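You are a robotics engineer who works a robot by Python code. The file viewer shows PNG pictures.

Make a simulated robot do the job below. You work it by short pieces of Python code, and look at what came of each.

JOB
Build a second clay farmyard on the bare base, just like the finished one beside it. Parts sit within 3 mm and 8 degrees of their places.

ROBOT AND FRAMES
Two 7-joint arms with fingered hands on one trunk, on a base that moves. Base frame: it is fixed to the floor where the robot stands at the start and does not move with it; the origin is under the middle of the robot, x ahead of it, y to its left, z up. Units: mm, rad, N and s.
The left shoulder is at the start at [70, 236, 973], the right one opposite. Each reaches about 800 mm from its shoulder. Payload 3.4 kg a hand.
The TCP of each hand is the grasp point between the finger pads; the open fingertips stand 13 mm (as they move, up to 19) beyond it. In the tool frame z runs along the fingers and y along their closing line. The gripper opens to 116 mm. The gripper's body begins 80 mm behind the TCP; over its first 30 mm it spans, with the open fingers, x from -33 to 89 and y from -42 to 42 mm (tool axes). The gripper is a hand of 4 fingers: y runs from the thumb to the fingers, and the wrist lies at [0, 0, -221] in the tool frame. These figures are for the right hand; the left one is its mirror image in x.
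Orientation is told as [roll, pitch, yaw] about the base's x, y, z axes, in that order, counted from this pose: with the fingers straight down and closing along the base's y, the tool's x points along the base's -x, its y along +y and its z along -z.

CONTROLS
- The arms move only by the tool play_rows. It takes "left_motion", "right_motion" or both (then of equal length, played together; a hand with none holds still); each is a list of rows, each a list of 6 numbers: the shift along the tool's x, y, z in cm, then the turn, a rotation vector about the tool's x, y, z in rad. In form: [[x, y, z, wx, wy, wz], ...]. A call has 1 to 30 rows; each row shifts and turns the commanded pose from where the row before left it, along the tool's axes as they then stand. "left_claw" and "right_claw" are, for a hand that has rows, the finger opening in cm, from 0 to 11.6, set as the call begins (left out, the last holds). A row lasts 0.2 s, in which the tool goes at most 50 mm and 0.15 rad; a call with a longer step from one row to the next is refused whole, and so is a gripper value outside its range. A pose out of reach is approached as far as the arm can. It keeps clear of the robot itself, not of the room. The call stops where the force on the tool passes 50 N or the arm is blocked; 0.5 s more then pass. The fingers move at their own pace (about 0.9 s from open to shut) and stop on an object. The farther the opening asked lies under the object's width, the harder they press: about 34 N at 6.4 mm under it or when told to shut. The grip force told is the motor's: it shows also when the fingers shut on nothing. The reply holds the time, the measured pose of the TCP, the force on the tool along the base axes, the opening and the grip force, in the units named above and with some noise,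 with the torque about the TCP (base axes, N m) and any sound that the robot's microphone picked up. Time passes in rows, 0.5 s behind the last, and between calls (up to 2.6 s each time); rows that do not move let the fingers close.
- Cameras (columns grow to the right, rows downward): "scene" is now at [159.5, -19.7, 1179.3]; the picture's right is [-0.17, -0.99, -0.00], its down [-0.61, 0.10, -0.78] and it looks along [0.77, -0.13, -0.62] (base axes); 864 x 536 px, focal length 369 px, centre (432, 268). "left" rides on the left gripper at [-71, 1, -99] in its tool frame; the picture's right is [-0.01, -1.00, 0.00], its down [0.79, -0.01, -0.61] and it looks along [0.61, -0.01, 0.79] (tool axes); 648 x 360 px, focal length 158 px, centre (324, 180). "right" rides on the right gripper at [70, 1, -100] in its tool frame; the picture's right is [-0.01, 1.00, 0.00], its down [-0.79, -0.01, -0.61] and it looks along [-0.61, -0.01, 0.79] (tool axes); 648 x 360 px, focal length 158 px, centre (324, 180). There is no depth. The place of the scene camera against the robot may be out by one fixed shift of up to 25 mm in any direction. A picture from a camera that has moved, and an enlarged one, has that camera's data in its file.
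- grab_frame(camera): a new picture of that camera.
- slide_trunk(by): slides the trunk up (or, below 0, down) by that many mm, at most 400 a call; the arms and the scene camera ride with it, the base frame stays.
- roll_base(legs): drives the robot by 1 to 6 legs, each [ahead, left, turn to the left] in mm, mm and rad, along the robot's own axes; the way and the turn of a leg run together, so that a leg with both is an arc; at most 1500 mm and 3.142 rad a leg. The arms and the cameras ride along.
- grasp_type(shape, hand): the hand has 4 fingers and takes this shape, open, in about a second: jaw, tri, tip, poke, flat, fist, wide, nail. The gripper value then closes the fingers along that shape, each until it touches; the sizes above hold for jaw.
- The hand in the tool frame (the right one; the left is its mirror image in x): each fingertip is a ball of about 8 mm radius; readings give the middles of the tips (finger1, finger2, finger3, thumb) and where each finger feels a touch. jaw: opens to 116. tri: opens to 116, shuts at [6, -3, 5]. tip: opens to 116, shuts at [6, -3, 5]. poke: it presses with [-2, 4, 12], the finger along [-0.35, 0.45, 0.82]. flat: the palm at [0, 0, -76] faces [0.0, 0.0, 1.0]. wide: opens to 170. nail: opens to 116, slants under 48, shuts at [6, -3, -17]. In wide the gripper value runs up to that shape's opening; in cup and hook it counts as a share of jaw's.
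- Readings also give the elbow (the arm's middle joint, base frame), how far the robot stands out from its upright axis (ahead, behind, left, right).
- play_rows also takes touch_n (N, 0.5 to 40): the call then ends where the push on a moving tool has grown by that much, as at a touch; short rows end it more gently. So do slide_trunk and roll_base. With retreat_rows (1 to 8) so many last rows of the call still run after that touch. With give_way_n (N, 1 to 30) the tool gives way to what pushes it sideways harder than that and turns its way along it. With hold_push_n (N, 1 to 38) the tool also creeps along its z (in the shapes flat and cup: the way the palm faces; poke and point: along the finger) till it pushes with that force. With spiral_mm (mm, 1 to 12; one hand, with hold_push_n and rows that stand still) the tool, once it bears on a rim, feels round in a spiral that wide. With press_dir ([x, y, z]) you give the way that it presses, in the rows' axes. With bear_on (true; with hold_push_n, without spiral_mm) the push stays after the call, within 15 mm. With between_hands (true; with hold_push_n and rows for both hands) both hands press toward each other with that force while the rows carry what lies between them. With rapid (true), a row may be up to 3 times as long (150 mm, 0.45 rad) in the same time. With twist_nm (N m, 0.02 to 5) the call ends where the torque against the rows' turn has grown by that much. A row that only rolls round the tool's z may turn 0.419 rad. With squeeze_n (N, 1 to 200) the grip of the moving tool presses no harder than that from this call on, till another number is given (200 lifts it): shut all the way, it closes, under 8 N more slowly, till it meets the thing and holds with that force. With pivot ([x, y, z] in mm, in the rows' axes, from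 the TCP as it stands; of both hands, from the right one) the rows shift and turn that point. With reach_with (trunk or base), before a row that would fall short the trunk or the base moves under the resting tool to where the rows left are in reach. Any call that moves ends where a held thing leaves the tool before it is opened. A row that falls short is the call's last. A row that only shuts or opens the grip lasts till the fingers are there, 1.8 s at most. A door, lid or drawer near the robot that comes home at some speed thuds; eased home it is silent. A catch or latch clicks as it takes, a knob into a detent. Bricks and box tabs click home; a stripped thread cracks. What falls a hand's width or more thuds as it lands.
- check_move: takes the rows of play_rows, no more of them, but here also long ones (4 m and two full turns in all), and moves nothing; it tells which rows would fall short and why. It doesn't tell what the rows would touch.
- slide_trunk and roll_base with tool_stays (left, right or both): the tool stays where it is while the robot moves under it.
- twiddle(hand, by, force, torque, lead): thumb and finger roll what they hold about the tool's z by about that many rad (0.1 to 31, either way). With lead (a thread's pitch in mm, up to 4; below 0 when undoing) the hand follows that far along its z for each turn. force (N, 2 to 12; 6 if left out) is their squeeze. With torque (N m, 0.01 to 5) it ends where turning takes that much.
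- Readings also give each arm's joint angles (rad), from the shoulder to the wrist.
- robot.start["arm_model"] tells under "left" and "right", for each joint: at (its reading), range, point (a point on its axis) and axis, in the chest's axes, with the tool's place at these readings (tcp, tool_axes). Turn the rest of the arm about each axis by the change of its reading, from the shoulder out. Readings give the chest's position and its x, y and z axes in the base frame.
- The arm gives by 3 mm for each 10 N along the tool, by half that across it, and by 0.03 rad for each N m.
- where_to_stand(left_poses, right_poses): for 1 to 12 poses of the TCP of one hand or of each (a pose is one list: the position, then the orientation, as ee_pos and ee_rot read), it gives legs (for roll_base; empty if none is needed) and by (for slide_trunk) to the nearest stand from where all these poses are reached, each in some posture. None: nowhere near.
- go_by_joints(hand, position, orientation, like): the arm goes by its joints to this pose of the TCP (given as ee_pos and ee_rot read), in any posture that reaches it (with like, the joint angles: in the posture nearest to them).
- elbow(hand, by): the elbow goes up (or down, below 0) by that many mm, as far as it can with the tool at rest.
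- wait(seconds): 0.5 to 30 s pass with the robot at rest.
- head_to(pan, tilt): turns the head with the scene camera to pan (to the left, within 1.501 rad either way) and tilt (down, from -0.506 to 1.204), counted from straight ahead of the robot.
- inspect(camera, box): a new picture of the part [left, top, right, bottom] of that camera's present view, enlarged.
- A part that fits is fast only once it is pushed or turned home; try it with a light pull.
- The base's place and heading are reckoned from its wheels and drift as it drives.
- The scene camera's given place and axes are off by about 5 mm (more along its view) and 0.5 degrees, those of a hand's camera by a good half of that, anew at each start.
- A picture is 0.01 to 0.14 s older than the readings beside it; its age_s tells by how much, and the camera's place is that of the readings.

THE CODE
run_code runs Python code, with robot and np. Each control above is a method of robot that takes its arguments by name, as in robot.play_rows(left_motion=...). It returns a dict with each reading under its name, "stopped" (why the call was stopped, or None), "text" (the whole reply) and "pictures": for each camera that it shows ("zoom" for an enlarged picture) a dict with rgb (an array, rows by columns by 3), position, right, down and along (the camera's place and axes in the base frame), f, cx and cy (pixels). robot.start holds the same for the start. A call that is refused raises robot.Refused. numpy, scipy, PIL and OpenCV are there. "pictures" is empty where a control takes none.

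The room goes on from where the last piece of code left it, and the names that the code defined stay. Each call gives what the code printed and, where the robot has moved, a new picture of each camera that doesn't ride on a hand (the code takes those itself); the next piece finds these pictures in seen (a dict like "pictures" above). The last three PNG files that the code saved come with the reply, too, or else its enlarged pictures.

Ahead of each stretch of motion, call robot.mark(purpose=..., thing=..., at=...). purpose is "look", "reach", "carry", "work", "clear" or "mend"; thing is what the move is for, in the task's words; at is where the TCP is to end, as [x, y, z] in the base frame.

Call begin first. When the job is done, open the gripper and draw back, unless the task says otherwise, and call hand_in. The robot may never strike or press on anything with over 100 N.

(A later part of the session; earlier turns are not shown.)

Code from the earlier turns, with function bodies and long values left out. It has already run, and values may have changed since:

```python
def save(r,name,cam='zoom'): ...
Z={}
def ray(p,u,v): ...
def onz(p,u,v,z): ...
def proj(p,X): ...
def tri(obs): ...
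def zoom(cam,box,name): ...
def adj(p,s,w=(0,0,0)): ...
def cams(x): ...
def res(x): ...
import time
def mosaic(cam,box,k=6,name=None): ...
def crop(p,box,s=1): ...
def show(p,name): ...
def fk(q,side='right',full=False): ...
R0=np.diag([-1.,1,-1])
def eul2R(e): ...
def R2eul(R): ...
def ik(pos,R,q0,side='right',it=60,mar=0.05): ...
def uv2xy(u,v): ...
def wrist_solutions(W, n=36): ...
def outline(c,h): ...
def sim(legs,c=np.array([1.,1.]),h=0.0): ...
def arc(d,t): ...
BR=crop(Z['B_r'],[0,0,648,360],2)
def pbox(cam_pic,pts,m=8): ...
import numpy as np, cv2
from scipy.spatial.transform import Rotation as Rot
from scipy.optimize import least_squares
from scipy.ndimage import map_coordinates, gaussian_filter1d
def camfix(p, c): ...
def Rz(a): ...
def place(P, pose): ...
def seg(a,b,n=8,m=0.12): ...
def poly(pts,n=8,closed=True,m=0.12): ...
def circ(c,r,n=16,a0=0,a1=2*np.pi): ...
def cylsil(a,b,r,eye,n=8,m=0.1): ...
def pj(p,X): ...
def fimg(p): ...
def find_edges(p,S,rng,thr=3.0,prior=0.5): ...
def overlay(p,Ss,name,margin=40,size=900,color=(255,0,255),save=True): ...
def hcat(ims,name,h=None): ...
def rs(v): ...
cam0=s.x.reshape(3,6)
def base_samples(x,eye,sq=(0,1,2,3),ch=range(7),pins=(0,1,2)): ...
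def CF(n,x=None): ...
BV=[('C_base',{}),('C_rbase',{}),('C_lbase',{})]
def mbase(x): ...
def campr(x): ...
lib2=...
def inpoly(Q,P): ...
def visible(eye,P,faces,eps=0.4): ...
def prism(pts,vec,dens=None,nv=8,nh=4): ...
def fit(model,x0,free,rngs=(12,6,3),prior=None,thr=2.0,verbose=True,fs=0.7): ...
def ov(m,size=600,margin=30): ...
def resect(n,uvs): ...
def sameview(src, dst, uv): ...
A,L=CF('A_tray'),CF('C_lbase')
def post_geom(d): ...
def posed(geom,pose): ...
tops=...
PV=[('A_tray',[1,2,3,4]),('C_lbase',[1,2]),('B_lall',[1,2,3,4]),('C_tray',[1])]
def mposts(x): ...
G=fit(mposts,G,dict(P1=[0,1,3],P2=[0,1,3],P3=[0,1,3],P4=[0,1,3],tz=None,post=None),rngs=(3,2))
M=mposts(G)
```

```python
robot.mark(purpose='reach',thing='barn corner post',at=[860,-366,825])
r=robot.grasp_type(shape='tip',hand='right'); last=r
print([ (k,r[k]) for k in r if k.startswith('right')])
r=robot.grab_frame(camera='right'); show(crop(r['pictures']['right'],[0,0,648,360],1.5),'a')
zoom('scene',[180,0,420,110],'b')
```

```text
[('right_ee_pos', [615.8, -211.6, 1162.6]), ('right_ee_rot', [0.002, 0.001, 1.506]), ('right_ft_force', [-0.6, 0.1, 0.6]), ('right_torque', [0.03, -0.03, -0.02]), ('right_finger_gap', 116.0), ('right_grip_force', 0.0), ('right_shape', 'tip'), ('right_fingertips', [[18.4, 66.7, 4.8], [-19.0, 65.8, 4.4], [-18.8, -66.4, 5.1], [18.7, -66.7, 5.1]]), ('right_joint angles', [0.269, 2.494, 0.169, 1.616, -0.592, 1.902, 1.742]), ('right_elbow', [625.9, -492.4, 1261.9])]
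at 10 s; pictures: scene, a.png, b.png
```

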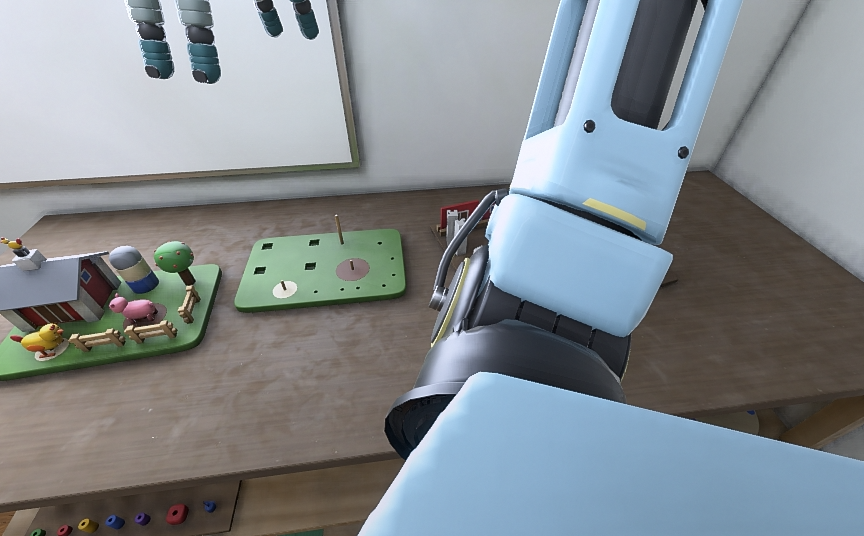

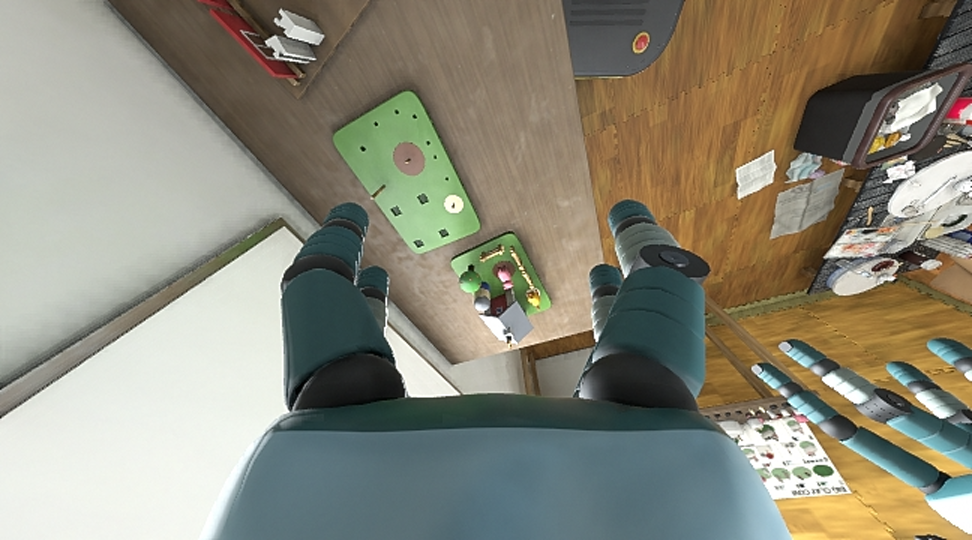

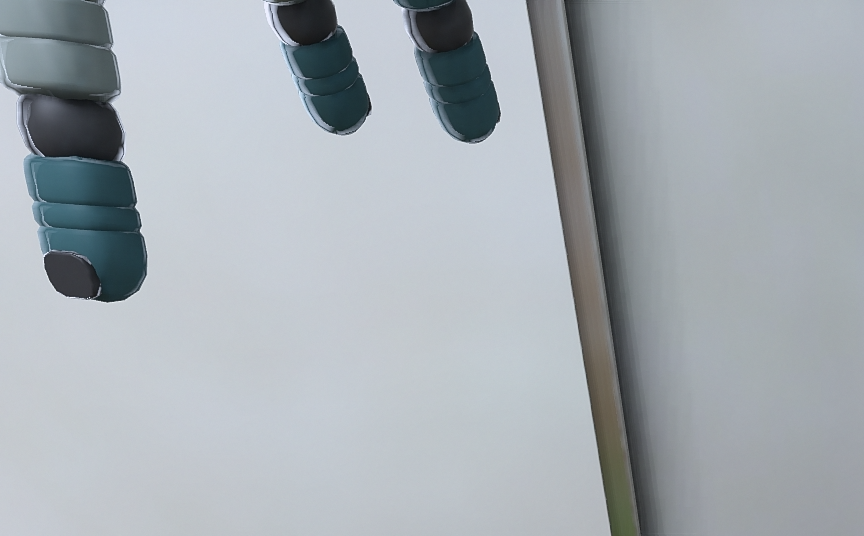

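```python
lib3=r'''
def Ryaw(deg,tilt=0): # tool pose: yaw, then lean about the closing line (positive: fingers point away from the camera side)
    return Rz(np.radians(deg))@Rot.from_euler('y',-np.radians(tilt)).as_matrix()@R0
def cur(): return np.array(last['right_ee_pos'],float),eul2R(last['right_ee_rot'])
def path_rows(p0,Ra,pts,Rb=None,vmax=42,wmax=0.135,rad=45,rot=(0.0,1.0),nmin=2,turn=None):
    P=[np.array(p0,float)]+[np.array(p,float) for p in pts]; Cv=[P[0]]
    for i in range(1,len(P)-1):
        a,b=P[i-1]-P[i],P[i+1]-P[i]; la,lb=np.linalg.norm(a),np.linalg.norm(b)
        r=rad[i-1] if np.ndim(rad) else rad
        A=P[i]+a/la*min(r,la*(1 if i==1 else 0.5)); B=P[i]+b/lb*min(r,lb*(1 if i==len(P)-2 else 0.5))
        for t in np.linspace(0,1,20): Cv.append((1-t)**2*A+2*t*(1-t)*P[i]+t*t*B)
    Cv.append(P[-1]); Cv=np.array(Cv); s=np.r_[0,np.cumsum(np.linalg.norm(np.diff(Cv,axis=0),axis=1)+1e-9)]; L=s[-1]
    Rb=Ra if Rb is None else Rb
    if turn is None: w=Rot.from_matrix(Rb@Ra.T).as_rotvec(); Rf=lambda f:Rot.from_rotvec(w*f).as_matrix()@Ra
    else:
        Rt=Rz(np.radians(turn)); w=Rot.from_matrix((Rt@Ra).T@Rb).as_rotvec(); Rf=lambda f:Rz(np.radians(turn)*f)@Ra@Rot.from_rotvec(w*f).as_matrix()
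    u=np.linspace(0,1,400); pos=np.stack([np.interp(u*L,s,Cv[:,k]) for k in range(3)],1); fr=np.clip((u-rot[0])/(rot[1]-rot[0]),0,1)
    ang=np.linalg.norm(w)+(abs(np.radians(turn)) if turn else 0)
    cost=np.maximum(L/399/vmax,np.diff(fr)*ang/wmax); cost=np.maximum(cost,gaussian_filter1d(cost,12,mode='nearest')); tt=np.r_[0,np.cumsum(cost)]; Tt=tt[-1]
    ramp=min(2.5,max(1.0,Tt/2)); n=max(nmin,int(np.ceil(Tt+ramp))); k=np.arange(n)+0.5
    sp=np.minimum(1,np.minimum(k,n-k)/ramp); prog=np.cumsum(sp)/sp.sum()*Tt; uu=np.interp(prog,tt,u); uu[-1]=1
    rows=[]; p,R=P[0],Ra; poses=[]
    for x in uu:
        q=np.array([np.interp(x,u,pos[:,k]) for k in range(3)]); Rq=Rf(np.interp(x,u,fr))
        rows.append([float(v) for v in np.r_[R.T@(q-p)/10,Rot.from_matrix(R.T@Rq).as_rotvec()]]); p,R=q,Rq; poses.append((q,Rq))
    return rows,poses
def rep(r):
    e=np.degrees(r['right_ee_rot'])
    print('t',r['time'],'stop:',r['stopped'],'| pos',r['right_ee_pos'],'rpy',np.round(e,2),'F',r['right_ft_force'],'T',r['right_torque'],'gap',r['right_finger_gap'],'grip',r['right_grip_force'])
    print('   q',r['right_joint angles'],'elbow',r['right_elbow'],'chest z',r['chest position'][2])
    known=('time','left_','right_ee','right_ft_force:','right_torque:','right_finger_gap','right_grip_force','right_shape','right_joint','right_elbow','trunk travel','robot x','stands out','chest','head pan')
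    for l in r['text'].split('\n'):
        if not l.startswith(known): print('   ',l)
def play(rows,claw=None,quiet=False,**kw):
    global last
    if claw is not None: kw['right_claw']=claw/10
    r=robot.play_rows(right_motion=rows,**kw); last=r
    if not quiet: rep(r)
    return r
def move(pts,R=None,claw=None,check=True,hold=0,dry=False,play_kw={},**kw):
    p0,Ra=cur(); pts=[pts] if np.ndim(pts)==1 else pts
    rows,poses=path_rows(p0,Ra,pts,R,**kw); rows+= [[0.]*6]*hold
    if check or dry:
        c=robot.check_move(right_motion=rows[:30]); move.c=c
        if dry: print(len(rows),c['text']); return poses
        if 'short' in c['text'] and 'no row' not in c['text'].lower(): print('CHECK',c['text']); raise RuntimeError('would fall short')
    while len(rows)>30:
        r=play(rows[:30],claw,quiet=True,**play_kw); rows=rows[30:]
        if r['stopped']: rep(r); return r
    return play(rows,claw,**play_kw)
def predict(poses):
    q=np.array(last['right_joint angles']); Cx=np.array(last['chest axes']).T; c=np.array(last['chest position'])
    for p,R in poses: q,e,er=ik(Cx.T@(p-c),Cx.T@R,q)
    print('predicted q',q,'err',round(e,1),round(er,3)); return q
'''
open('lib3.py','w').write(lib3); exec(lib3)
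ps=move([[800,-330,1010],[858,-366,900]],Ryaw(32),dry=True,rad=100); predict(ps); print(move.c.keys())
```

```text
12 every row is in reach
right fingertips at the last pose, as now bent (base frame): [[807.0, -321.0, 895.0], [839.0, -301.0, 895.0], [909.0, -412.0, 895.0], [877.0, -433.0, 895.0]]
predicted q [ 0.93  2.38 -1.17  1.8  -1.15  1.41  1.99] err 0.1 0.0
dict_keys(['stopped', 'text', 'every row is in reach', 'right fingertips at the last pose, as now bent (base frame)', 'pictures'])
at 10 s; pictures: scene
```

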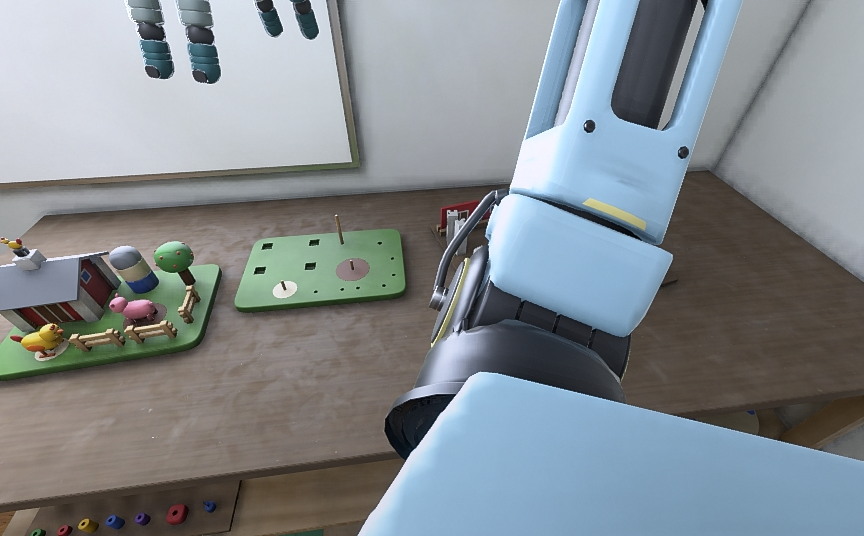

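```python
r=move([[800,-330,1010],[860,-366,900]],Ryaw(32),claw=36,rad=100)
def look(name,box=None,k=6,cam='right'):
    r=robot.grab_frame(camera=cam); p=r['pictures'][cam]; p['cam']=cam; Z[name+'_f']=p
    if box is None: return p
    if np.ndim(box)==2: box=pbox(camfix(p,G[cam]),box)
    return mosaic(cam,box,k=k,name=name)
p=look('D'); show(crop(p,[0,0,648,360],2),'a')
```

```text
t 13.7 stop: None | pos [859.3, -365.6, 898.5] rpy [ 0.06  0.11 32.14] F [-0.1, -0.4, -0.5] T [0.0, 0.02, -0.03] gap 35.1 grip 0.1
   q [0.974, 2.372, -1.178, 1.801, -1.175, 1.435, 2.002] elbow [670.9, -605.7, 1151.3] chest z 1042.6
    right_fingertips: [[19.4, 26.0, 4.7], [-18.3, 25.8, 5.2], [-19.9, -26.3, 4.8], [19.9, -25.6, 4.3]]
    right joints allow a turn about the tool's z of: [1.047, -5.061]
at 14 s; pictures: scene, a.png
```

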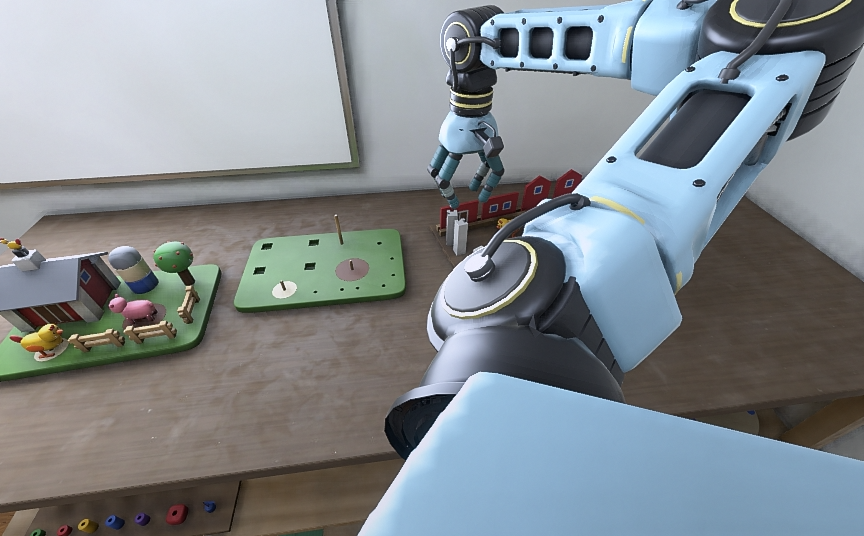

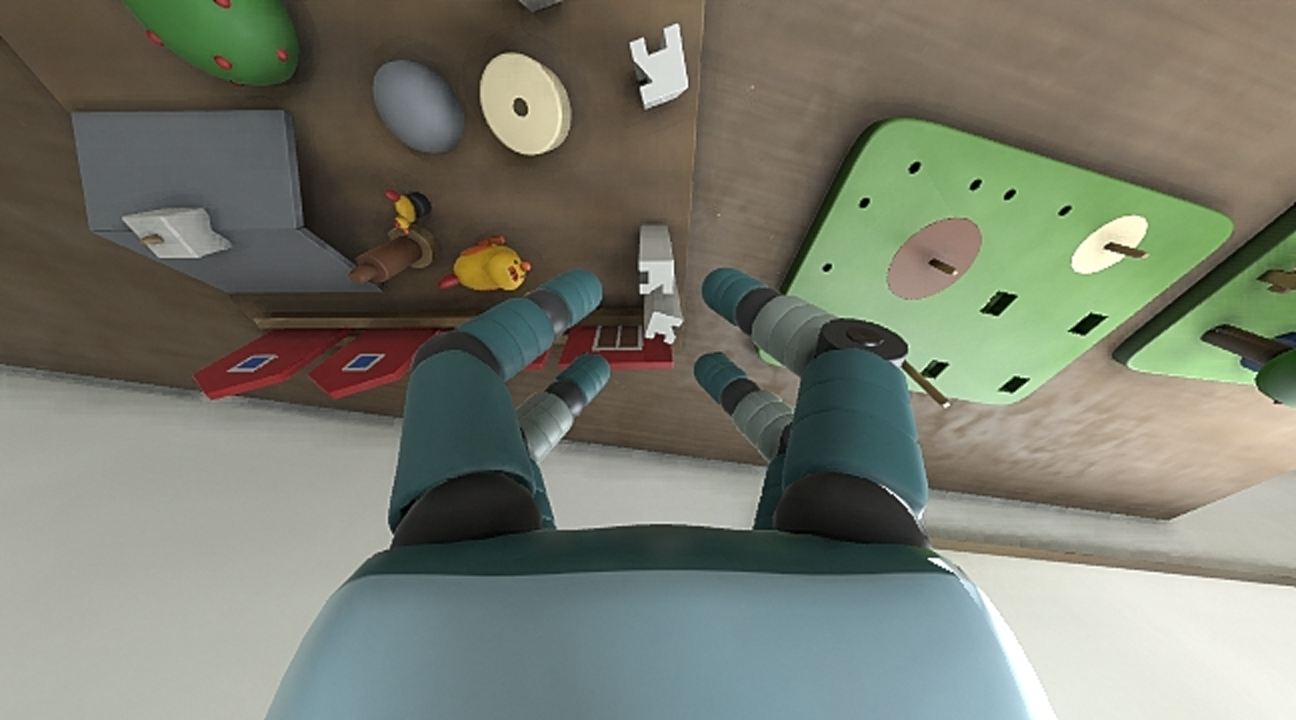

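```python
mosaic('right',[370,50,625,210],name='D_base'); mosaic('right',[30,0,360,205],name='D_tray'); mosaic('scene',[425,150,590,265],name='D_sc')
def maskpoly(n,polys):
    m=np.zeros(Z[n]['rgb'].shape[:2],np.uint8)
    for P in polys: cv2.fillPoly(m,[np.array(P,np.int32)],1)
    Z[n]['mask']=m>0
BV=[('C_base',{}),('C_rbase',{}),('C_lbase',{}),('D_base',dict(ch=range(1,7)))]
PV=[('C_lbase',[1,2]),('C_tray',[1]),('D_tray',[1,2,3]),('D_sc',[1,2])]
def mall(x): return mbase(x)+mposts(x)
G1=fit(mall,G,dict(bp=None,right=None,scene=None,left=None,P1=[0,1,3],P2=[0,1,3],P3=[0,1,3],tz=None),rngs=(16,8,4),prior=campr)
G1=fit(mall,G1,dict(bp=None,sq=None,ch=None,cr=None,pins=[0,1,3,4,6,7],right=None,scene=None,left=None,P1=[0,1,3],P2=[0,1,3],P3=[0,1,3],tz=None,post=None),rngs=(3,2),prior=campr)
for k in ['bp','sq','ch','cr','pins','right','scene','left','P1','P2','P3','tz','post']: print(k,G1[k])
M=mall(G1); hcat([ov(M[3],800),ov(M[6],800)],'a'); show(Z['D_tray'],'b')
```

```text
fit: ['210/212 0.10', '211/212 0.18', '212/212 0.08', '189/197 0.32', '146/167 0.16', '41/77 0.75', '156/180 0.35', '101/144 0.23']
fit: ['210/212 0.07', '211/212 0.09', '212/212 0.10', '194/196 0.10', '157/166 0.13', '51/74 0.49', '192/202 0.25', '113/143 0.23']
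bp [776.76 -53.68 771.72 -70.84]
sq [44.1  34.06  9.39  9.39]
ch [ 170.37   16.07  192.39  -32.01  192.38  -76.09  174.35 -100.14  130.25 -100.15  104.19 -100.15   60.09 -100.16]
cr [4.42 3.27]
pins [ 98.19  24.07  65.8  120.31 -52.06  20.4    7.96 -88.17  21.  ]
right [-3.05  1.67  1.38  2.41  1.61  3.56]
scene [-12.74  17.14   2.32   1.02   1.18   1.94]
left [ 1.41  2.31  1.3  -0.46  4.52 -3.51]
P1 [ 883.56 -343.99  763.     14.11]
P2 [ 859.37 -364.31  763.    -57.97]
P3 [ 788.97 -407.32  763.   -132.25]
tz [767.3]
post [17.89 69.7   7.36  5.  ]
at 14 s; pictures: a.png, b.png
```

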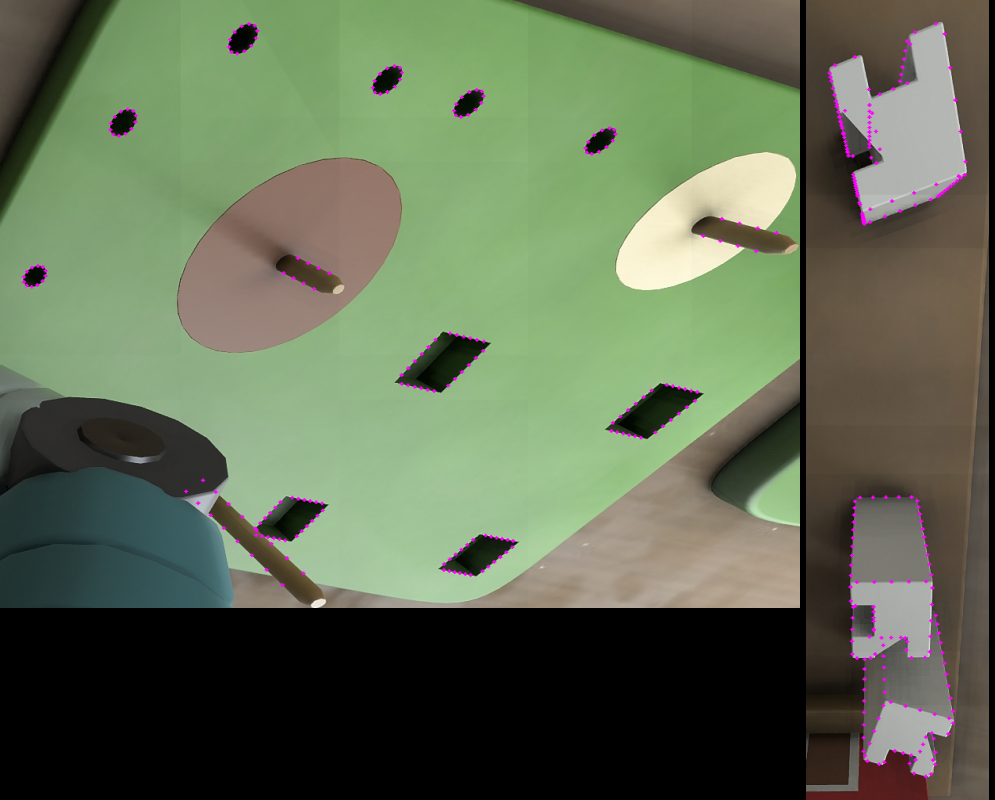

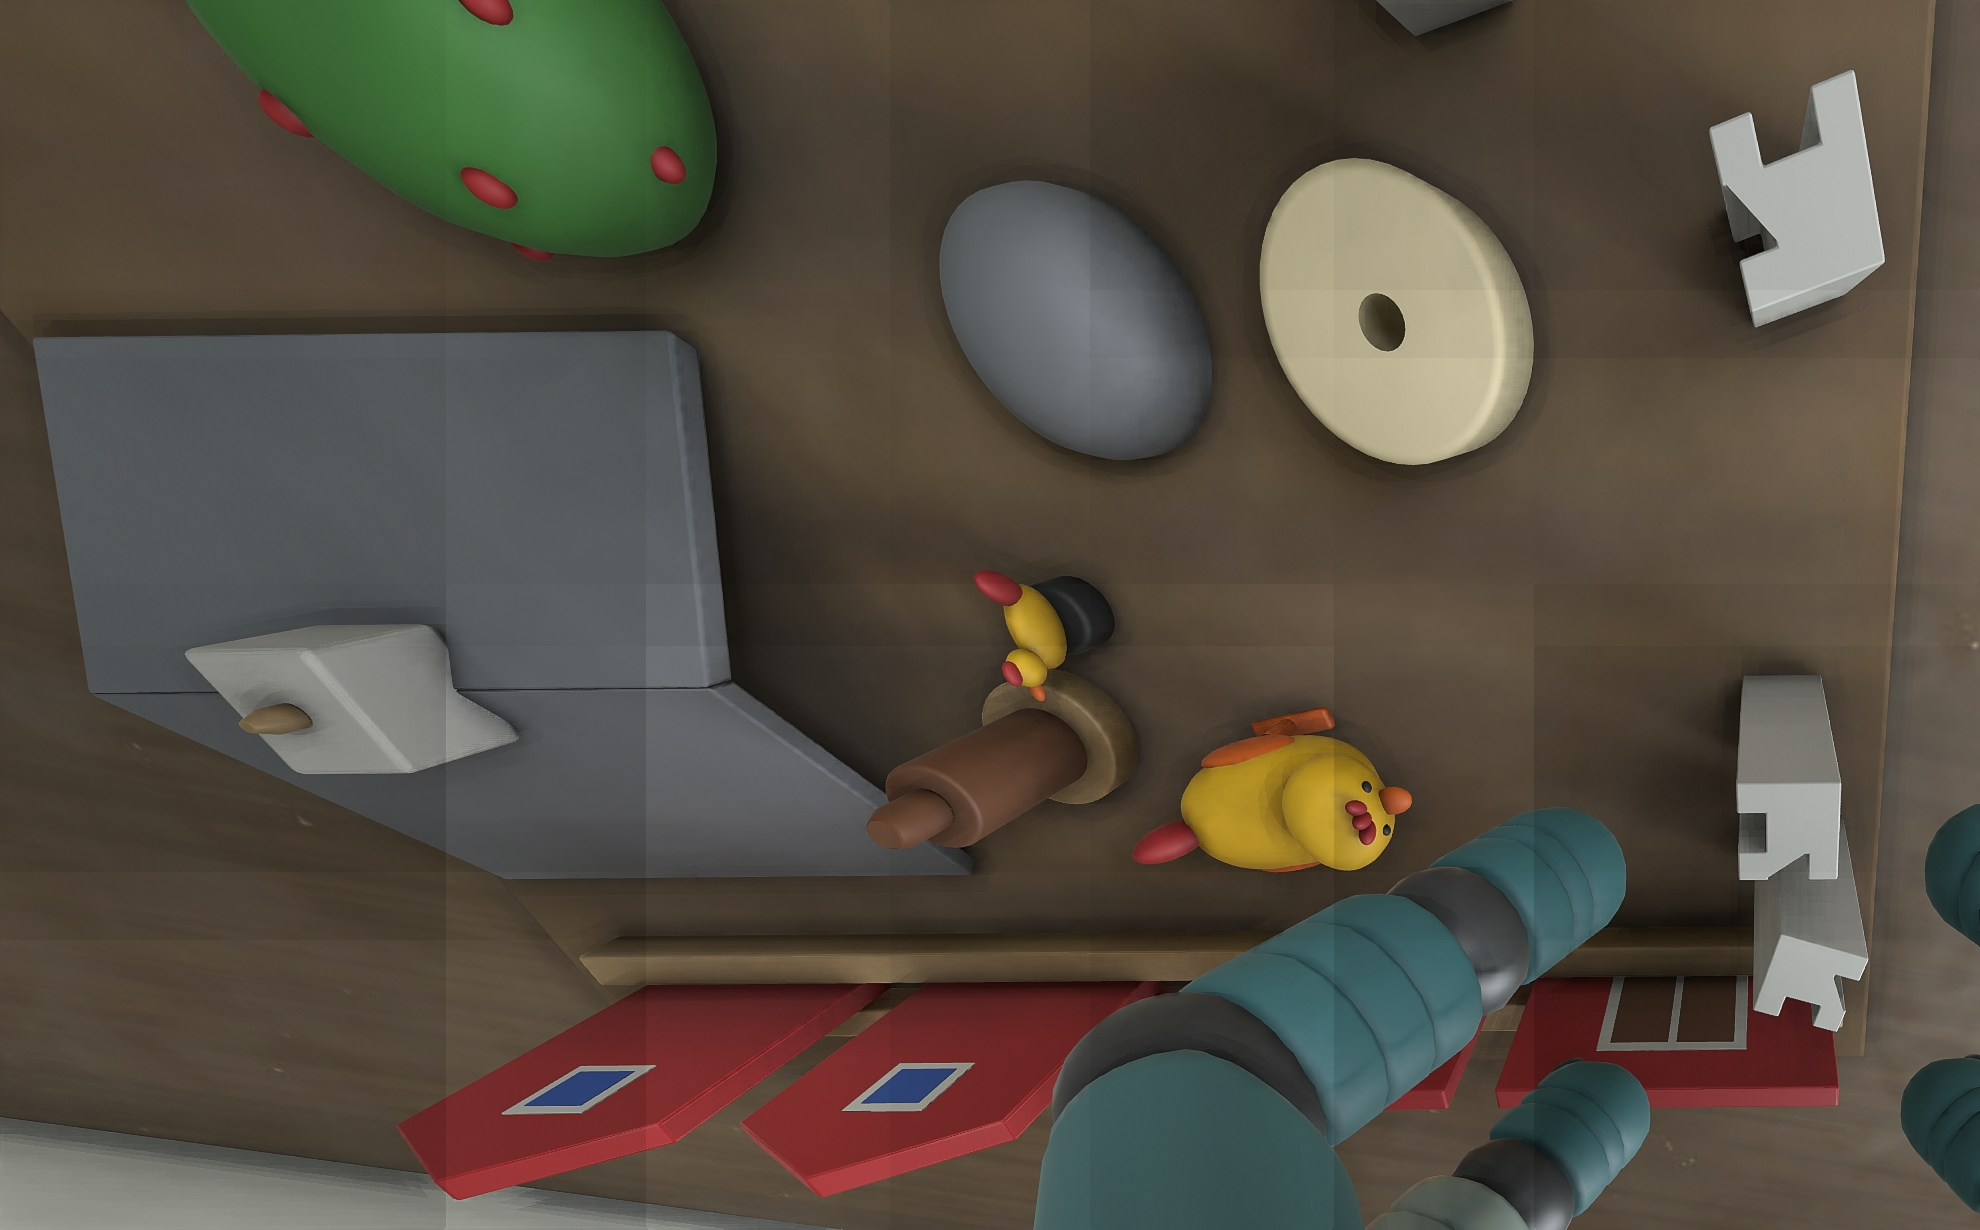

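```python
G=G1
mosaic('right',[268,125,382,205],name='D_tips'); Z['D_tips']['tcp']=cur(); Z['D_tips']['tips']=np.array(last['right_fingertips'])
def sphsil(c,r,eye,d,half=1.2,n=14):
    c=np.array(c,float); e=np.array(eye)-c; D=np.linalg.norm(e); e/=D; d=np.array(d,float); d-=e*(d@e); d/=np.linalg.norm(d); s=np.cross(e,d)
    k=r/D; a=np.linspace(-half,half,n)[:,None]; P=c+r*(k*e+np.sqrt(1-k*k)*(np.cos(a)*d+np.sin(a)*s))
    return np.stack([P,P+0.2*(-np.sin(a)*d+np.cos(a)*s)],1)
def mtips(x,names=['D_tips']):
    out=[]
    for n in names:
        p=CF(n,x); t,R=Z[n]['tcp']; S=[]; tp=Z[n]['tips']; hy=np.abs(tp[:,1]).mean()
        for sx,sy in [(1,1),(-1,1),(-1,-1),(1,-1)]:
            c=np.array([sx*(19+x['tip'][3]),sy*(hy+x['tip'][1]),5+x['tip'][2]]); S.append(sphsil(t+R@c,x['tip'][0],p['position'],R@[0,-sy*0.8,0.6]))
        out.append((p,np.concatenate(S)))
    return out
G['tip']=np.array([8.5,0,0,0.])
T1=fit(mtips,G,dict(tip=[0,1,2],right=[0,1,2]),rngs=(14,8,4),prior=lambda x:np.r_[x['right'][:3]/2,x['tip'][1:3]/2],fs=1.5); print(T1['tip'],T1['right'])
hcat([ov(mtips(T1)[0],800,80)],'a')
```

```text
fit: ['49/56 0.46']
[8.01 0.32 2.1  0.  ] [-1.19  0.5  -2.25  2.41  1.61  3.56]
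at 14 s; pictures: a.png
```

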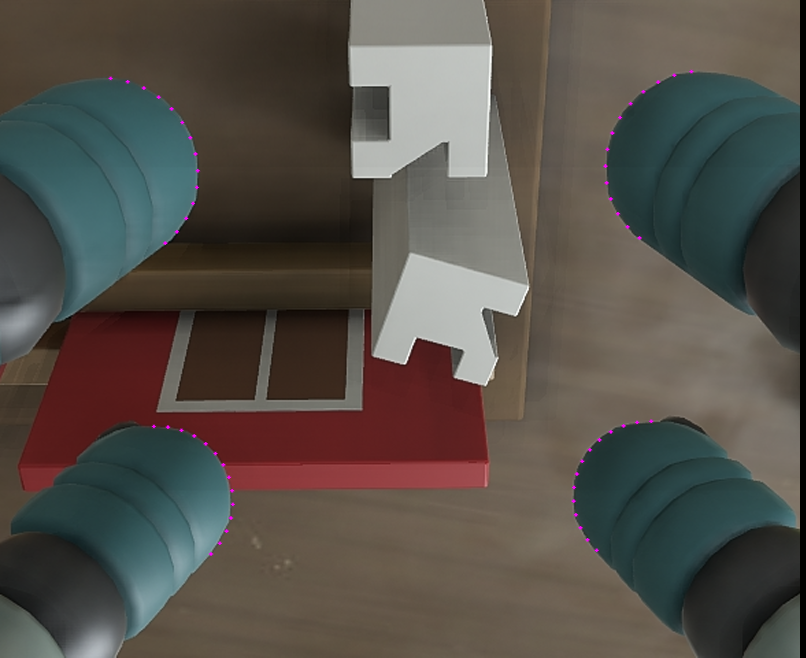

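```python
def CF(n,x=None):
    x=x or G; p=Z[n]; c=x[p['cam']]; k='n_'+p['cam']+'_'+n.split('_')[0]
    if k in x and not n.endswith('tips'): c=c+x[k]
    return camfix(p,c)
def addnoise(x,names):
    for n in names:
        k='n_'+Z[n]['cam']+'_'+n.split('_')[0]
        if k not in x: x[k]=np.zeros(6)
addnoise(G,['C_base','C_rbase','C_lbase','D_base','D_sc'])
def allpr(x): return np.concatenate([campr(x),x['tip'][1:3]/0.5]+[x[k]/[.3,.3,.3,.8,.8,.8] for k in x if k.startswith('n_')])
G['tip']=np.array([8.,0,0,0])
mosaic('scene',[225,205,415,320],name='D_sbase')
BV=[('C_base',{}),('C_rbase',{}),('C_lbase',{}),('D_base',dict(ch=range(1,7))),('D_sbase',{})]
def mall(x): return mbase(x)+mposts(x)+mtips(x)
fr=dict(bp=None,sq=None,ch=None,cr=None,pins=[0,1,3,4,6,7],right=None,scene=None,left=None,P1=[0,1,3],P2=[0,1,3],P3=[0,1,3],tz=None,post=None,tip=[0,1,2]); fr.update({k:None for k in G if k.startswith('n_')})
G['tip']=T1['tip'].copy()
t0=time.time(); G1=fit(mall,G,fr,rngs=(16,5,3),prior=allpr); print(time.time()-t0)
for k in fr: print(k,G1[k])
print(G1['_sd'][:4])
```

```text
fit: ['210/212 0.06', '209/212 0.10', '212/212 0.10', '194/197 0.10', '210/212 0.06', '147/167 0.15', '45/74 0.72', '189/203 0.26', '105/143 0.26', '51/56 0.43']
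6.053431510925293
bp [772.88 -55.39 776.39 -70.73]
sq [43.97 33.94  9.36  9.36]
ch [169.83  16.   191.81 -31.9  191.82 -75.8  173.85 -99.76 129.9  -99.77 103.92 -99.78  59.94 -99.79]
cr [4.41 3.25]
pins [ 97.9   23.99  65.8  119.97 -51.87  20.4    7.97 -87.84  21.  ]
right [-1.51  1.37 -3.19  1.45  4.26  2.27]
scene [-11.19  15.76  -0.93   0.45  -0.92   0.4 ]
left [-0.52  6.22  0.46 -0.75  5.01 -4.77]
P1 [ 879.82 -344.52  763.     14.04]
P2 [ 855.78 -364.86  763.    -57.87]
P3 [ 785.81 -407.79  763.   -132.12]
tz [771.94]
post [17.81 69.46  7.33  4.98]
tip [7.96 0.21 0.41 0.  ]
n_scene_C [ 0.01 -0.01 -0.22  0.07 -0.07  0.04]
n_right_C [ 0.17  0.2   0.44 -0.79  0.7   0.2 ]
n_left_C [-0.01  0.14  0.01 -0.03  0.2  -0.19]
n_right_D [-0.36  0.07 -0.14  0.76 -0.82  0.06]
n_scene_D [-0.01  0.01  0.22 -0.06  0.05 -0.03]
[0.43 0.61 0.79 0.06]
at 14 s; pictures: 161_zoom.png, 162_zoom.png, 163_zoom.png
```

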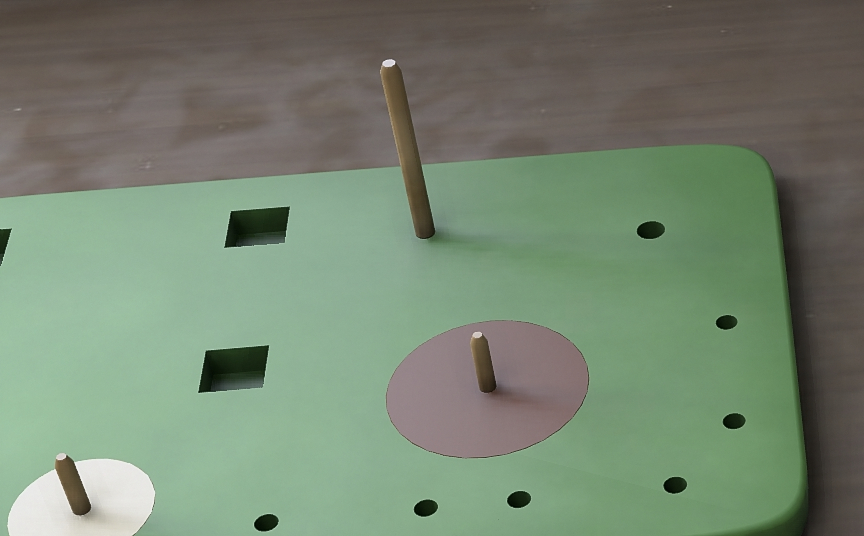

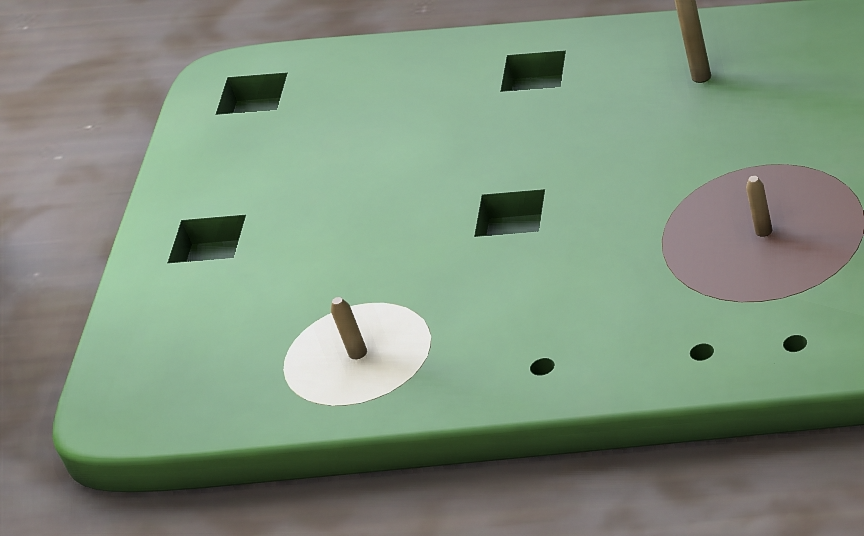

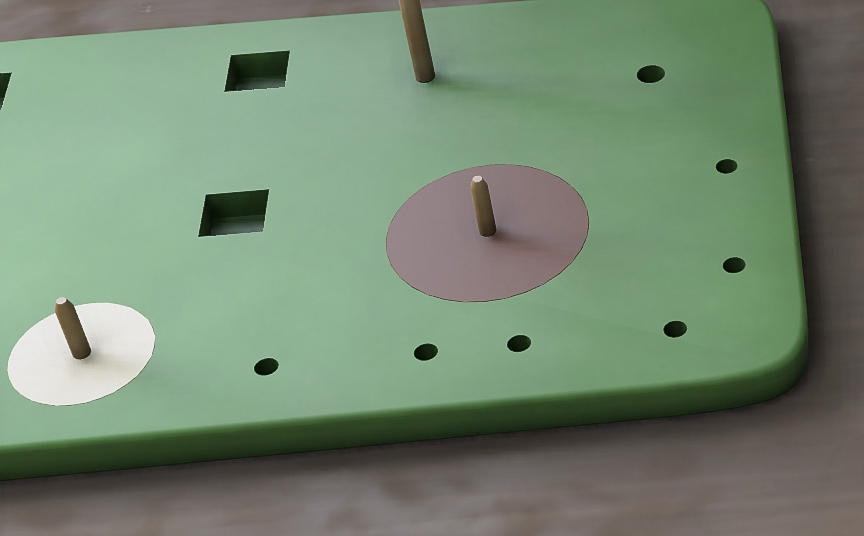

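```python
G=G1
G['sq'][:2]=[44,34]; G['ch']=np.array([170,16,192,-32,192,-76,174,-100,130,-100,104,-100,60,-100.]); G['pins']=np.array([98,24,65,120,-52,20,8,-88,21.])
fr=dict(bp=None,sq=[2,3],cr=None,right=None,scene=None,left=None,P1=[0,1,3],P2=[0,1,3],P3=[0,1,3],tz=None,post=None,tip=[0,1,2]); fr.update({k:None for k in G if k.startswith('n_')})
G=fit(mall,G,fr,rngs=(4,3),prior=allpr)
for k in fr: print(k,G[k])
# re-tie the early stands
def retie():
    for key,n in [('As','A_base'),('Bs','B_base'),('Bl','B_lall'),('Br','B_rbase')]:
        old=CF(n,G); P=np.array([[44,34,0],[-44,34,0],[-44,-34,0],[170,16,0],[192,-76,0],[60,-100,0.]])
        tgt=pj(old,place(P*retie.sc,retie.bp)); c=least_squares(lambda c:np.r_[(pj(camfix(Z[n],c),place(P,G['bp']))-tgt).ravel(),c/200],G[key]).x
        def m(x):
            p=camfix(Z[n],x['c']); return [(p,base_samples(G,p['position']))]
        G[key]=fit(m,dict(c=c),dict(c=None),rngs=(5,3),prior=lambda x:x['c']/20)['c']
    retie.bp=G['bp'].copy(); retie.sc=1
retie.bp=np.array([777.26,-53.23,769.13,-70.95]); retie.sc=1.008; retie()
A,L,Dt,Ds=CF('A_tray'),CF('C_lbase'),CF('D_tray'),CF('D_sc')
for nm,a,b in [('w4 peak',(569,49),(452,1183)),('w3 peak',(471,88),(815,1181)),('w1 tl',(138,286),(1837,1089)),('w1 tr',(264,235),(1499,1091)),('w4 sh',(597,78),(400,1124)),('w3 sh',(501,117),(742,1121)),('w3 sh l',(421,143),(1003,1121))]: print(nm,tri([(A,*a),(Dt,*b)]))
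show(Z['D_sc'],'a')
```

```text
fit: ['210/212 0.06', '209/212 0.12', '212/212 0.12', '194/197 0.11', '211/212 0.06', '147/167 0.17', '46/74 0.63', '191/204 0.27', '109/143 0.25', '50/56 0.46']
bp [773.13 -54.96 775.87 -70.73]
sq [44.   34.    9.37  9.38]
cr [4.41 3.26]
right [-1.45  1.34 -3.11  1.22  3.87  2.27]
scene [-11.49  16.59  -1.11   1.32  -0.63   0.6 ]
left [-1.09  6.12  0.38 -0.21  5.35 -4.78]
P1 [ 880.17 -344.42  763.     13.97]
P2 [ 856.08 -364.8   763.    -57.87]
P3 [ 785.91 -407.83  763.   -132.15]
tz [771.38]
post [17.86 69.51  7.34  4.99]
tip [7.96 0.2  0.4  0.  ]
n_scene_C [ 0.01 -0.   -0.19  0.09 -0.08  0.03]
n_right_C [ 0.24  0.23  0.44 -0.89  0.8   0.25]
n_left_C [-0.02  0.14  0.01 -0.01  0.21 -0.19]
n_right_D [-0.43  0.1  -0.1   0.82 -0.95  0.04]
n_scene_D [-0.01  0.01  0.19 -0.06  0.07 -0.02]
fit: ['212/212 0.06']
fit: ['210/212 0.07']
fit: ['212/212 0.10']
fit: ['190/194 0.09']
w4 peak (array([1051.27, -558.48,  860.44]), [0.21, 0.21])
w3 peak (array([1015.93, -497.83,  858.45]), [0.01, 0.01])
w1 tl (array([ 905.32, -320.17,  829.96]), [0.02, 0.02])
w1 tr (array([ 945.68, -385.34,  829.94]), [0.17, 0.17])
w4 sh (array([1070.34, -587.  ,  840.41]), [0.15, 0.15])
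w3 sh (array([1032.47, -524.19,  839.25]), [0.27, 0.27])
w3 sh l (array([1000.86, -474.03,  841.45]), [1.14, 1.14])
at 14 s; pictures: a.png
```

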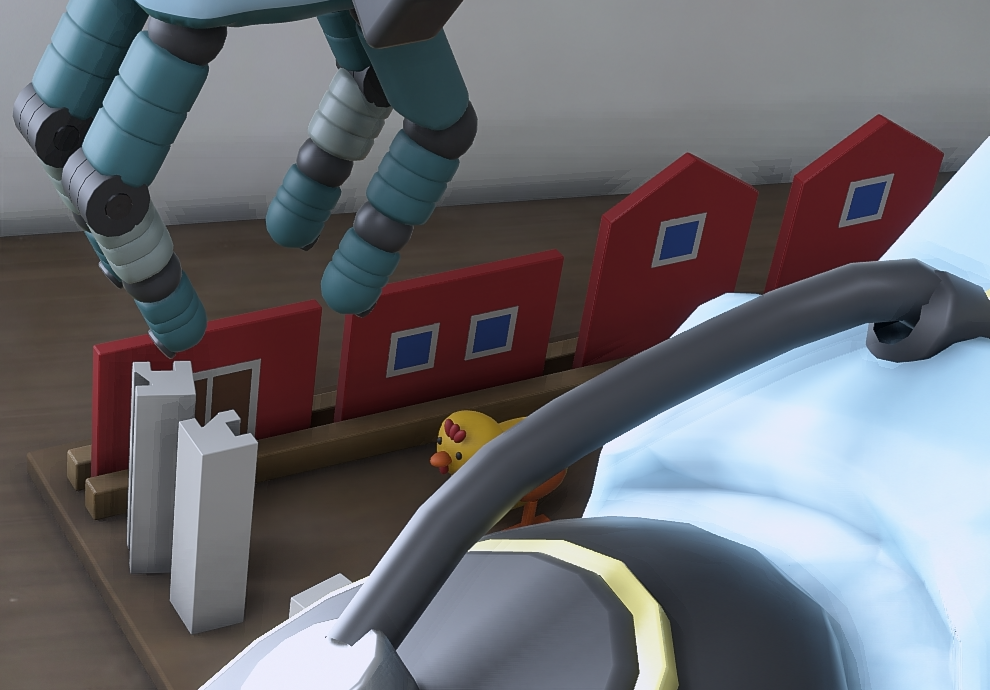

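```python
GP=np.array([19.3,0,5.0])
def tcp_for(X,R,g=None): return np.array(X,float)-R@(GP if g is None else np.array(g))
Rg=Ryaw(G['P1'][3],18); X=np.r_[G['P1'][:2],G['tz'][0]+G['post'][1]-9]; tg=tcp_for(X,Rg); print(X,tg,'far pair',tg+Rg@[-19,0,5])
robot.mark(purpose='reach',thing='barn corner post',at=[float(v) for v in tg])
r=move([tg+[0,0,38],tg],Rg,claw=31,rad=22,vmax=25,rot=(0,0.6),hold=1)
def postbox(pose,m=14): return place([[sx*m,sy*m,z] for sx in(-1,1) for sy in(-1,1) for z in(0,70)],pose)
p=look('E'); mosaic('right',[262,95,388,205],name='E_post'); mosaic('scene',[425,170,510,265],name='E_sc')
hcat([Z['E_post']['rgb'],Z['E_sc']['rgb']],'a')
```

```text
[ 880.17 -344.42  831.9 ] [ 896.49 -340.36  842.62] far pair [ 915.52 -335.63  843.73]
t 15.7 stop: None | pos [898.1, -340.3, 843.0] rpy [ -0.17 -18.11  14.04] F [0.0, -0.5, -0.6] T [-0.02, 0.04, 0.0] gap 30.0 grip 0.1
   q [0.923, 2.365, -1.319, 1.955, -1.503, 1.009, 2.543] elbow [672.3, -596.3, 1156.3] chest z 1043.6
    right_fingertips: [[19.3, 23.0, 5.2], [-18.5, 23.5, 4.7], [-19.3, -23.0, 4.2], [19.2, -23.2, 4.1]]
    right joints allow a turn about the tool's z of: [0.524, -5.411]
at 16 s; pictures: scene, a.png
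```

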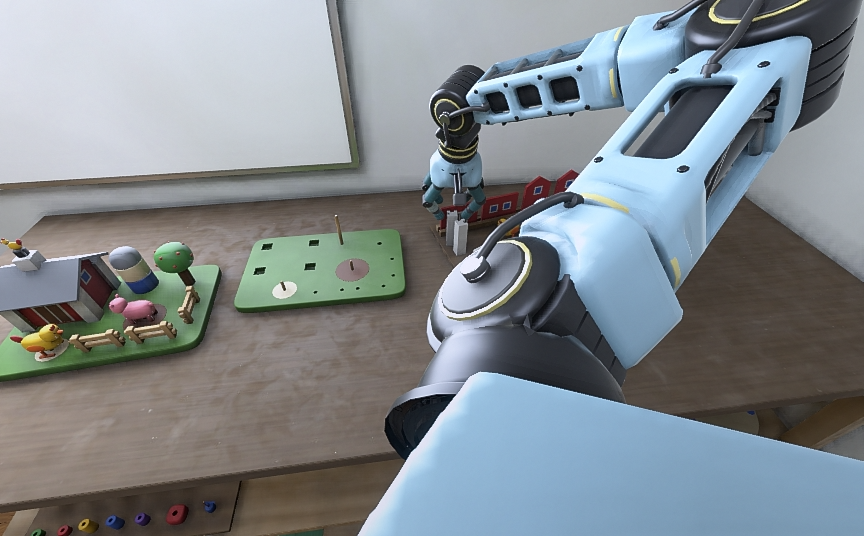

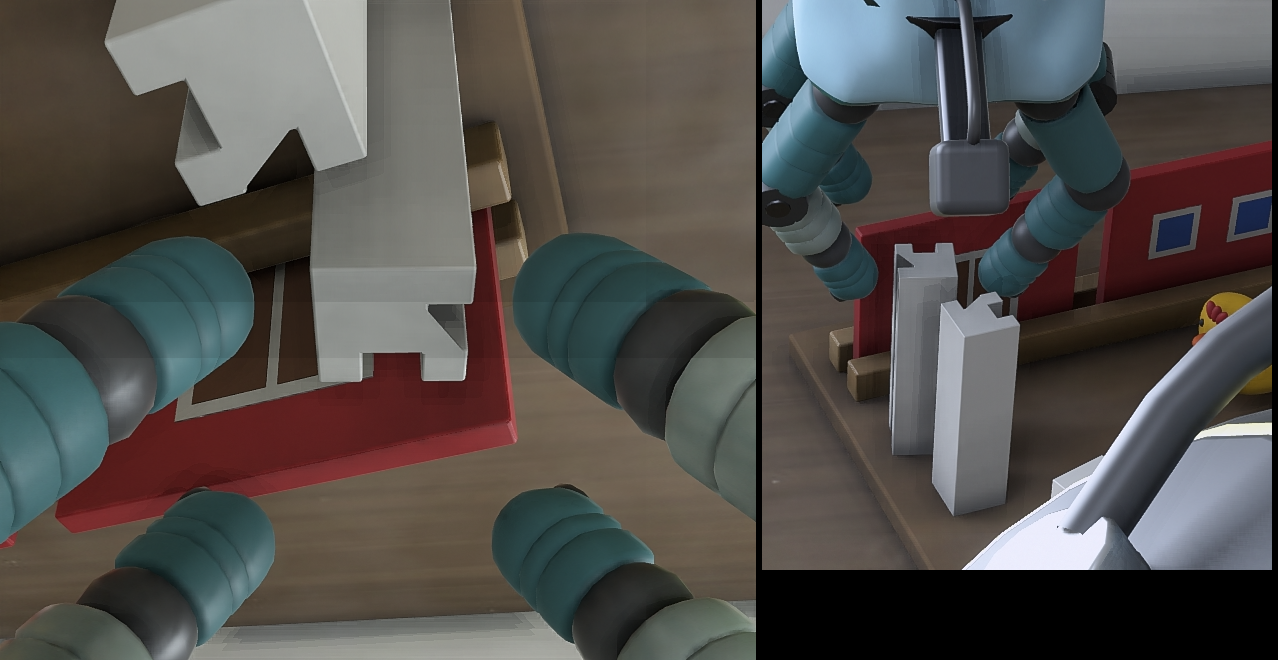

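```python
pf=camfix(Z['E_f'],G['right']); print(pj(pf,place([[170,16,0],[192,-76,0],[60,-100,0],[-44,-34,0],[-44,34,0]],G['bp'])))
mosaic('right',[385,0,648,175],name='E_base'); mosaic('right',[225,0,345,135],name='E_p2')
Z['E_tips']=dict(Z['E_post']); Z['E_tips']['tcp']=cur(); Z['E_tips']['tips']=np.array(last['right_fingertips'])
addnoise(G,['E_post','E_sc'])
BV.append(('E_base',{})); PV+=[('E_post',[1]),('E_p2',[1,2]),('E_sc',[1,2])]; TV=['D_tips','E_tips']
def mall(x): return mbase(x)+mposts(x)+mtips(x,TV)
def frees(extra={}):
    fr=dict(bp=None,right=None,scene=None,left=None,tip=[0,1,2]); fr.update(extra); fr.update({k:None for k in G if k.startswith('n_')}); return fr
fr=frees(dict(P1=[0,1,3],P2=[0,1,3],P3=[0,1,3],tz=None,post=None))
G1=fit(mall,G,fr,rngs=(14,6,3),prior=allpr)
for k in fr: print(k,G1[k])
M=mall(G1); hcat([ov(M[5],600),ov(M[-3-2+1],600),ov(M[-1],500)],'a')
t,R=cur(); print('post in tool',R.T@(np.r_[G1['P1'][:2],G1['tz'][0]+G1['post'][1]-9]-t))
```

```text
[[ 476.49   96.33]
 [ 566.5  -103.63]
 [1241.73 -393.03]
 [ 955.18  -33.21]
 [ 716.03   92.43]]
fit: ['210/212 0.06', '209/212 0.11', '212/212 0.10', '194/197 0.10', '210/212 0.06', '48/63 0.40', '149/167 0.17', '44/74 0.53', '188/204 0.25', '105/143 0.25', '36/39 0.42', '73/79 0.30', '107/143 0.25', '38/56 0.71', '6/19 1.91']
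bp [772.61 -54.28 775.2  -70.64]
right [-1.4   1.32 -2.24  1.99  3.78  1.37]
scene [-11.58  17.1   -0.6    1.33  -1.63  -0.3 ]
left [-1.6   5.98  1.02 -0.    6.24 -6.19]
tip [7.91 0.08 0.61 0.  ]
P1 [ 880.26 -343.58  763.     14.25]
P2 [ 856.14 -363.99  763.    -57.81]
P3 [ 785.96 -407.19  763.   -132.06]
tz [770.58]
post [17.87 69.51  7.33  4.99]
n_scene_C [ 0.04 -0.01 -0.22  0.11 -0.1  -0.03]
n_right_C [ 0.43  0.35  0.47 -1.36  1.62  0.15]
n_left_C [-0.04  0.13  0.02 -0.    0.25 -0.25]
n_right_D [ 0.05  0.14 -0.22  0.44  0.12 -0.29]
n_scene_D [ 0.02  0.01  0.16 -0.05  0.05 -0.04]
n_right_E [-0.61  0.07  0.38  0.79 -1.71  0.13]
n_scene_E [-0.06  0.01  0.06 -0.04  0.01  0.07]
post in tool [20.91  1.16  5.69]
at 16 s; pictures: a.png
```

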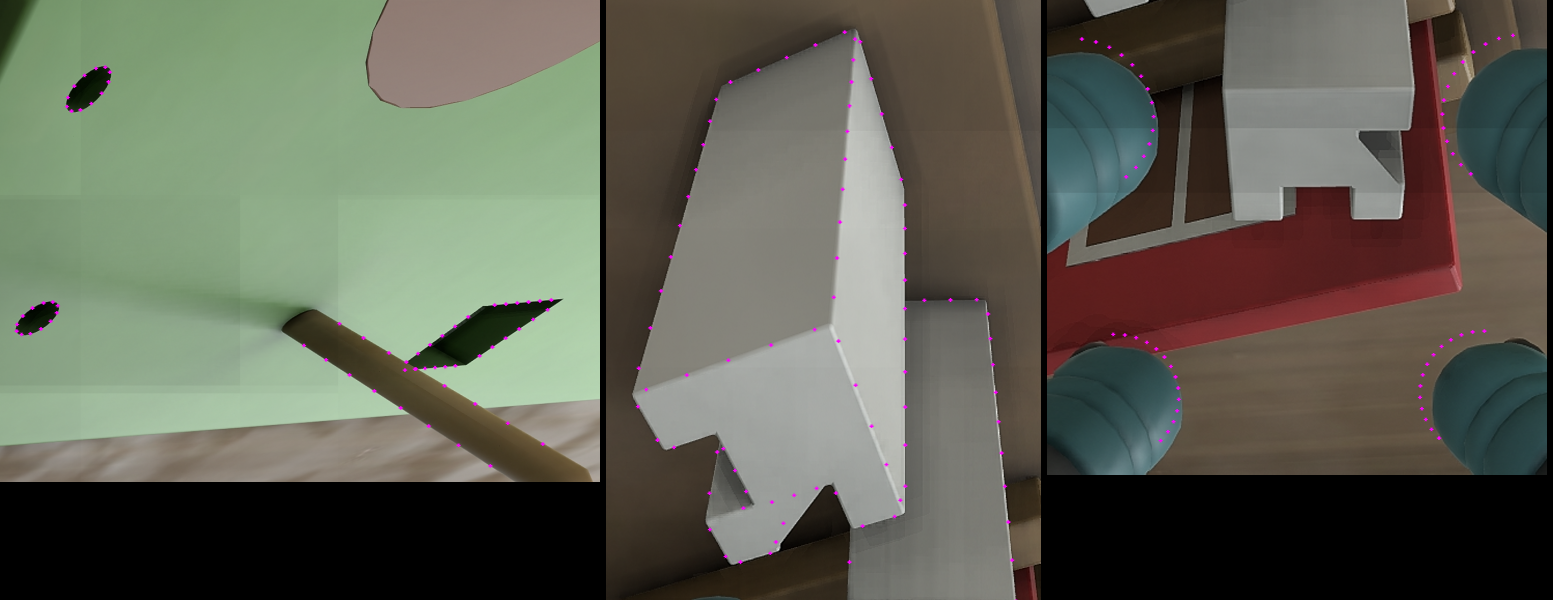

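```python
def camM(p):
    M=np.array([p['right'],p['down'],p['along']],float).T; u,_,vt=np.linalg.svd(M); return u@vt
cases=[(robot.start['right_ee_pos'],robot.start['right_ee_rot'],Z['right0']),([518.6,-108.3,1091.9],[0.002,0.001,1.506],Z['B_r']),([616.1,-211.3,1162.2],[0.002,0.003,1.506],Z['C_r']),(Z['D_tips']['tcp'][0],R2eul(Z['D_tips']['tcp'][1]),Z['D_f']),(last['right_ee_pos'],last['right_ee_rot'],Z['E_f'])]
for t,e,p in cases:
    R=eul2R(e); print(R.T@(p['position']-np.array(t)), np.round((R.T@camM(p)).T.ravel(),4).tolist())
r=robot.grab_frame(camera='right'); print(r['text'],[k for k in r]); print({k:v for k,v in r['pictures']['right'].items() if k!='rgb'}); print(Z['E_f']['position'],Z['E_post']['position'],Z['E_post']['spread'],Z['D_f']['position'],Z['D_tips']['position'])
```

```text
[ 69.6    2.07 -98.83] [-0.0097, 1.0, 0.0022, -0.7955, -0.0064, -0.606, -0.6059, -0.0076, 0.7955]
[ 69.6   -0.5  -99.13] [-0.0111, 0.9999, 0.0005, -0.7953, -0.0085, -0.6062, -0.6062, -0.0071, 0.7953]
[ 68.86  -1.05 -98.2 ] [-0.009, 1.0, -0.0007, -0.7948, -0.0076, -0.6068, -0.6068, -0.0049, 0.7948]
[ 67.9    0.24 -98.16] [-0.0097, 1.0, 0.002, -0.7947, -0.0065, -0.6069, -0.6069, -0.0074, 0.7948]
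[  67.72    0.7  -100.21] [-0.008, 1.0, -0.0019, -0.7936, -0.0075, -0.6084, -0.6084, -0.0034, 0.7936]
taken ['stopped', 'text', 'taken', 'pictures']
{'position': array([ 805.2, -362.5,  917.2]), 'right': array([-0.23,  0.97,  0.  ]), 'down': array([0.55, 0.13, 0.82]), 'along': array([ 0.8 ,  0.19, -0.57]), 'f': 158.2, 'cx': 324.0, 'cy': 180.0, 'age_s': 0.067}
[ 805.2 -362.5  917.2] [ 805.2 -362.5  917.2] [0. 0. 0.] [ 801.9 -401.5  996.8] [ 801.9 -401.5  996.8]
at 16 s; pictures: none, as the robot has not moved
```

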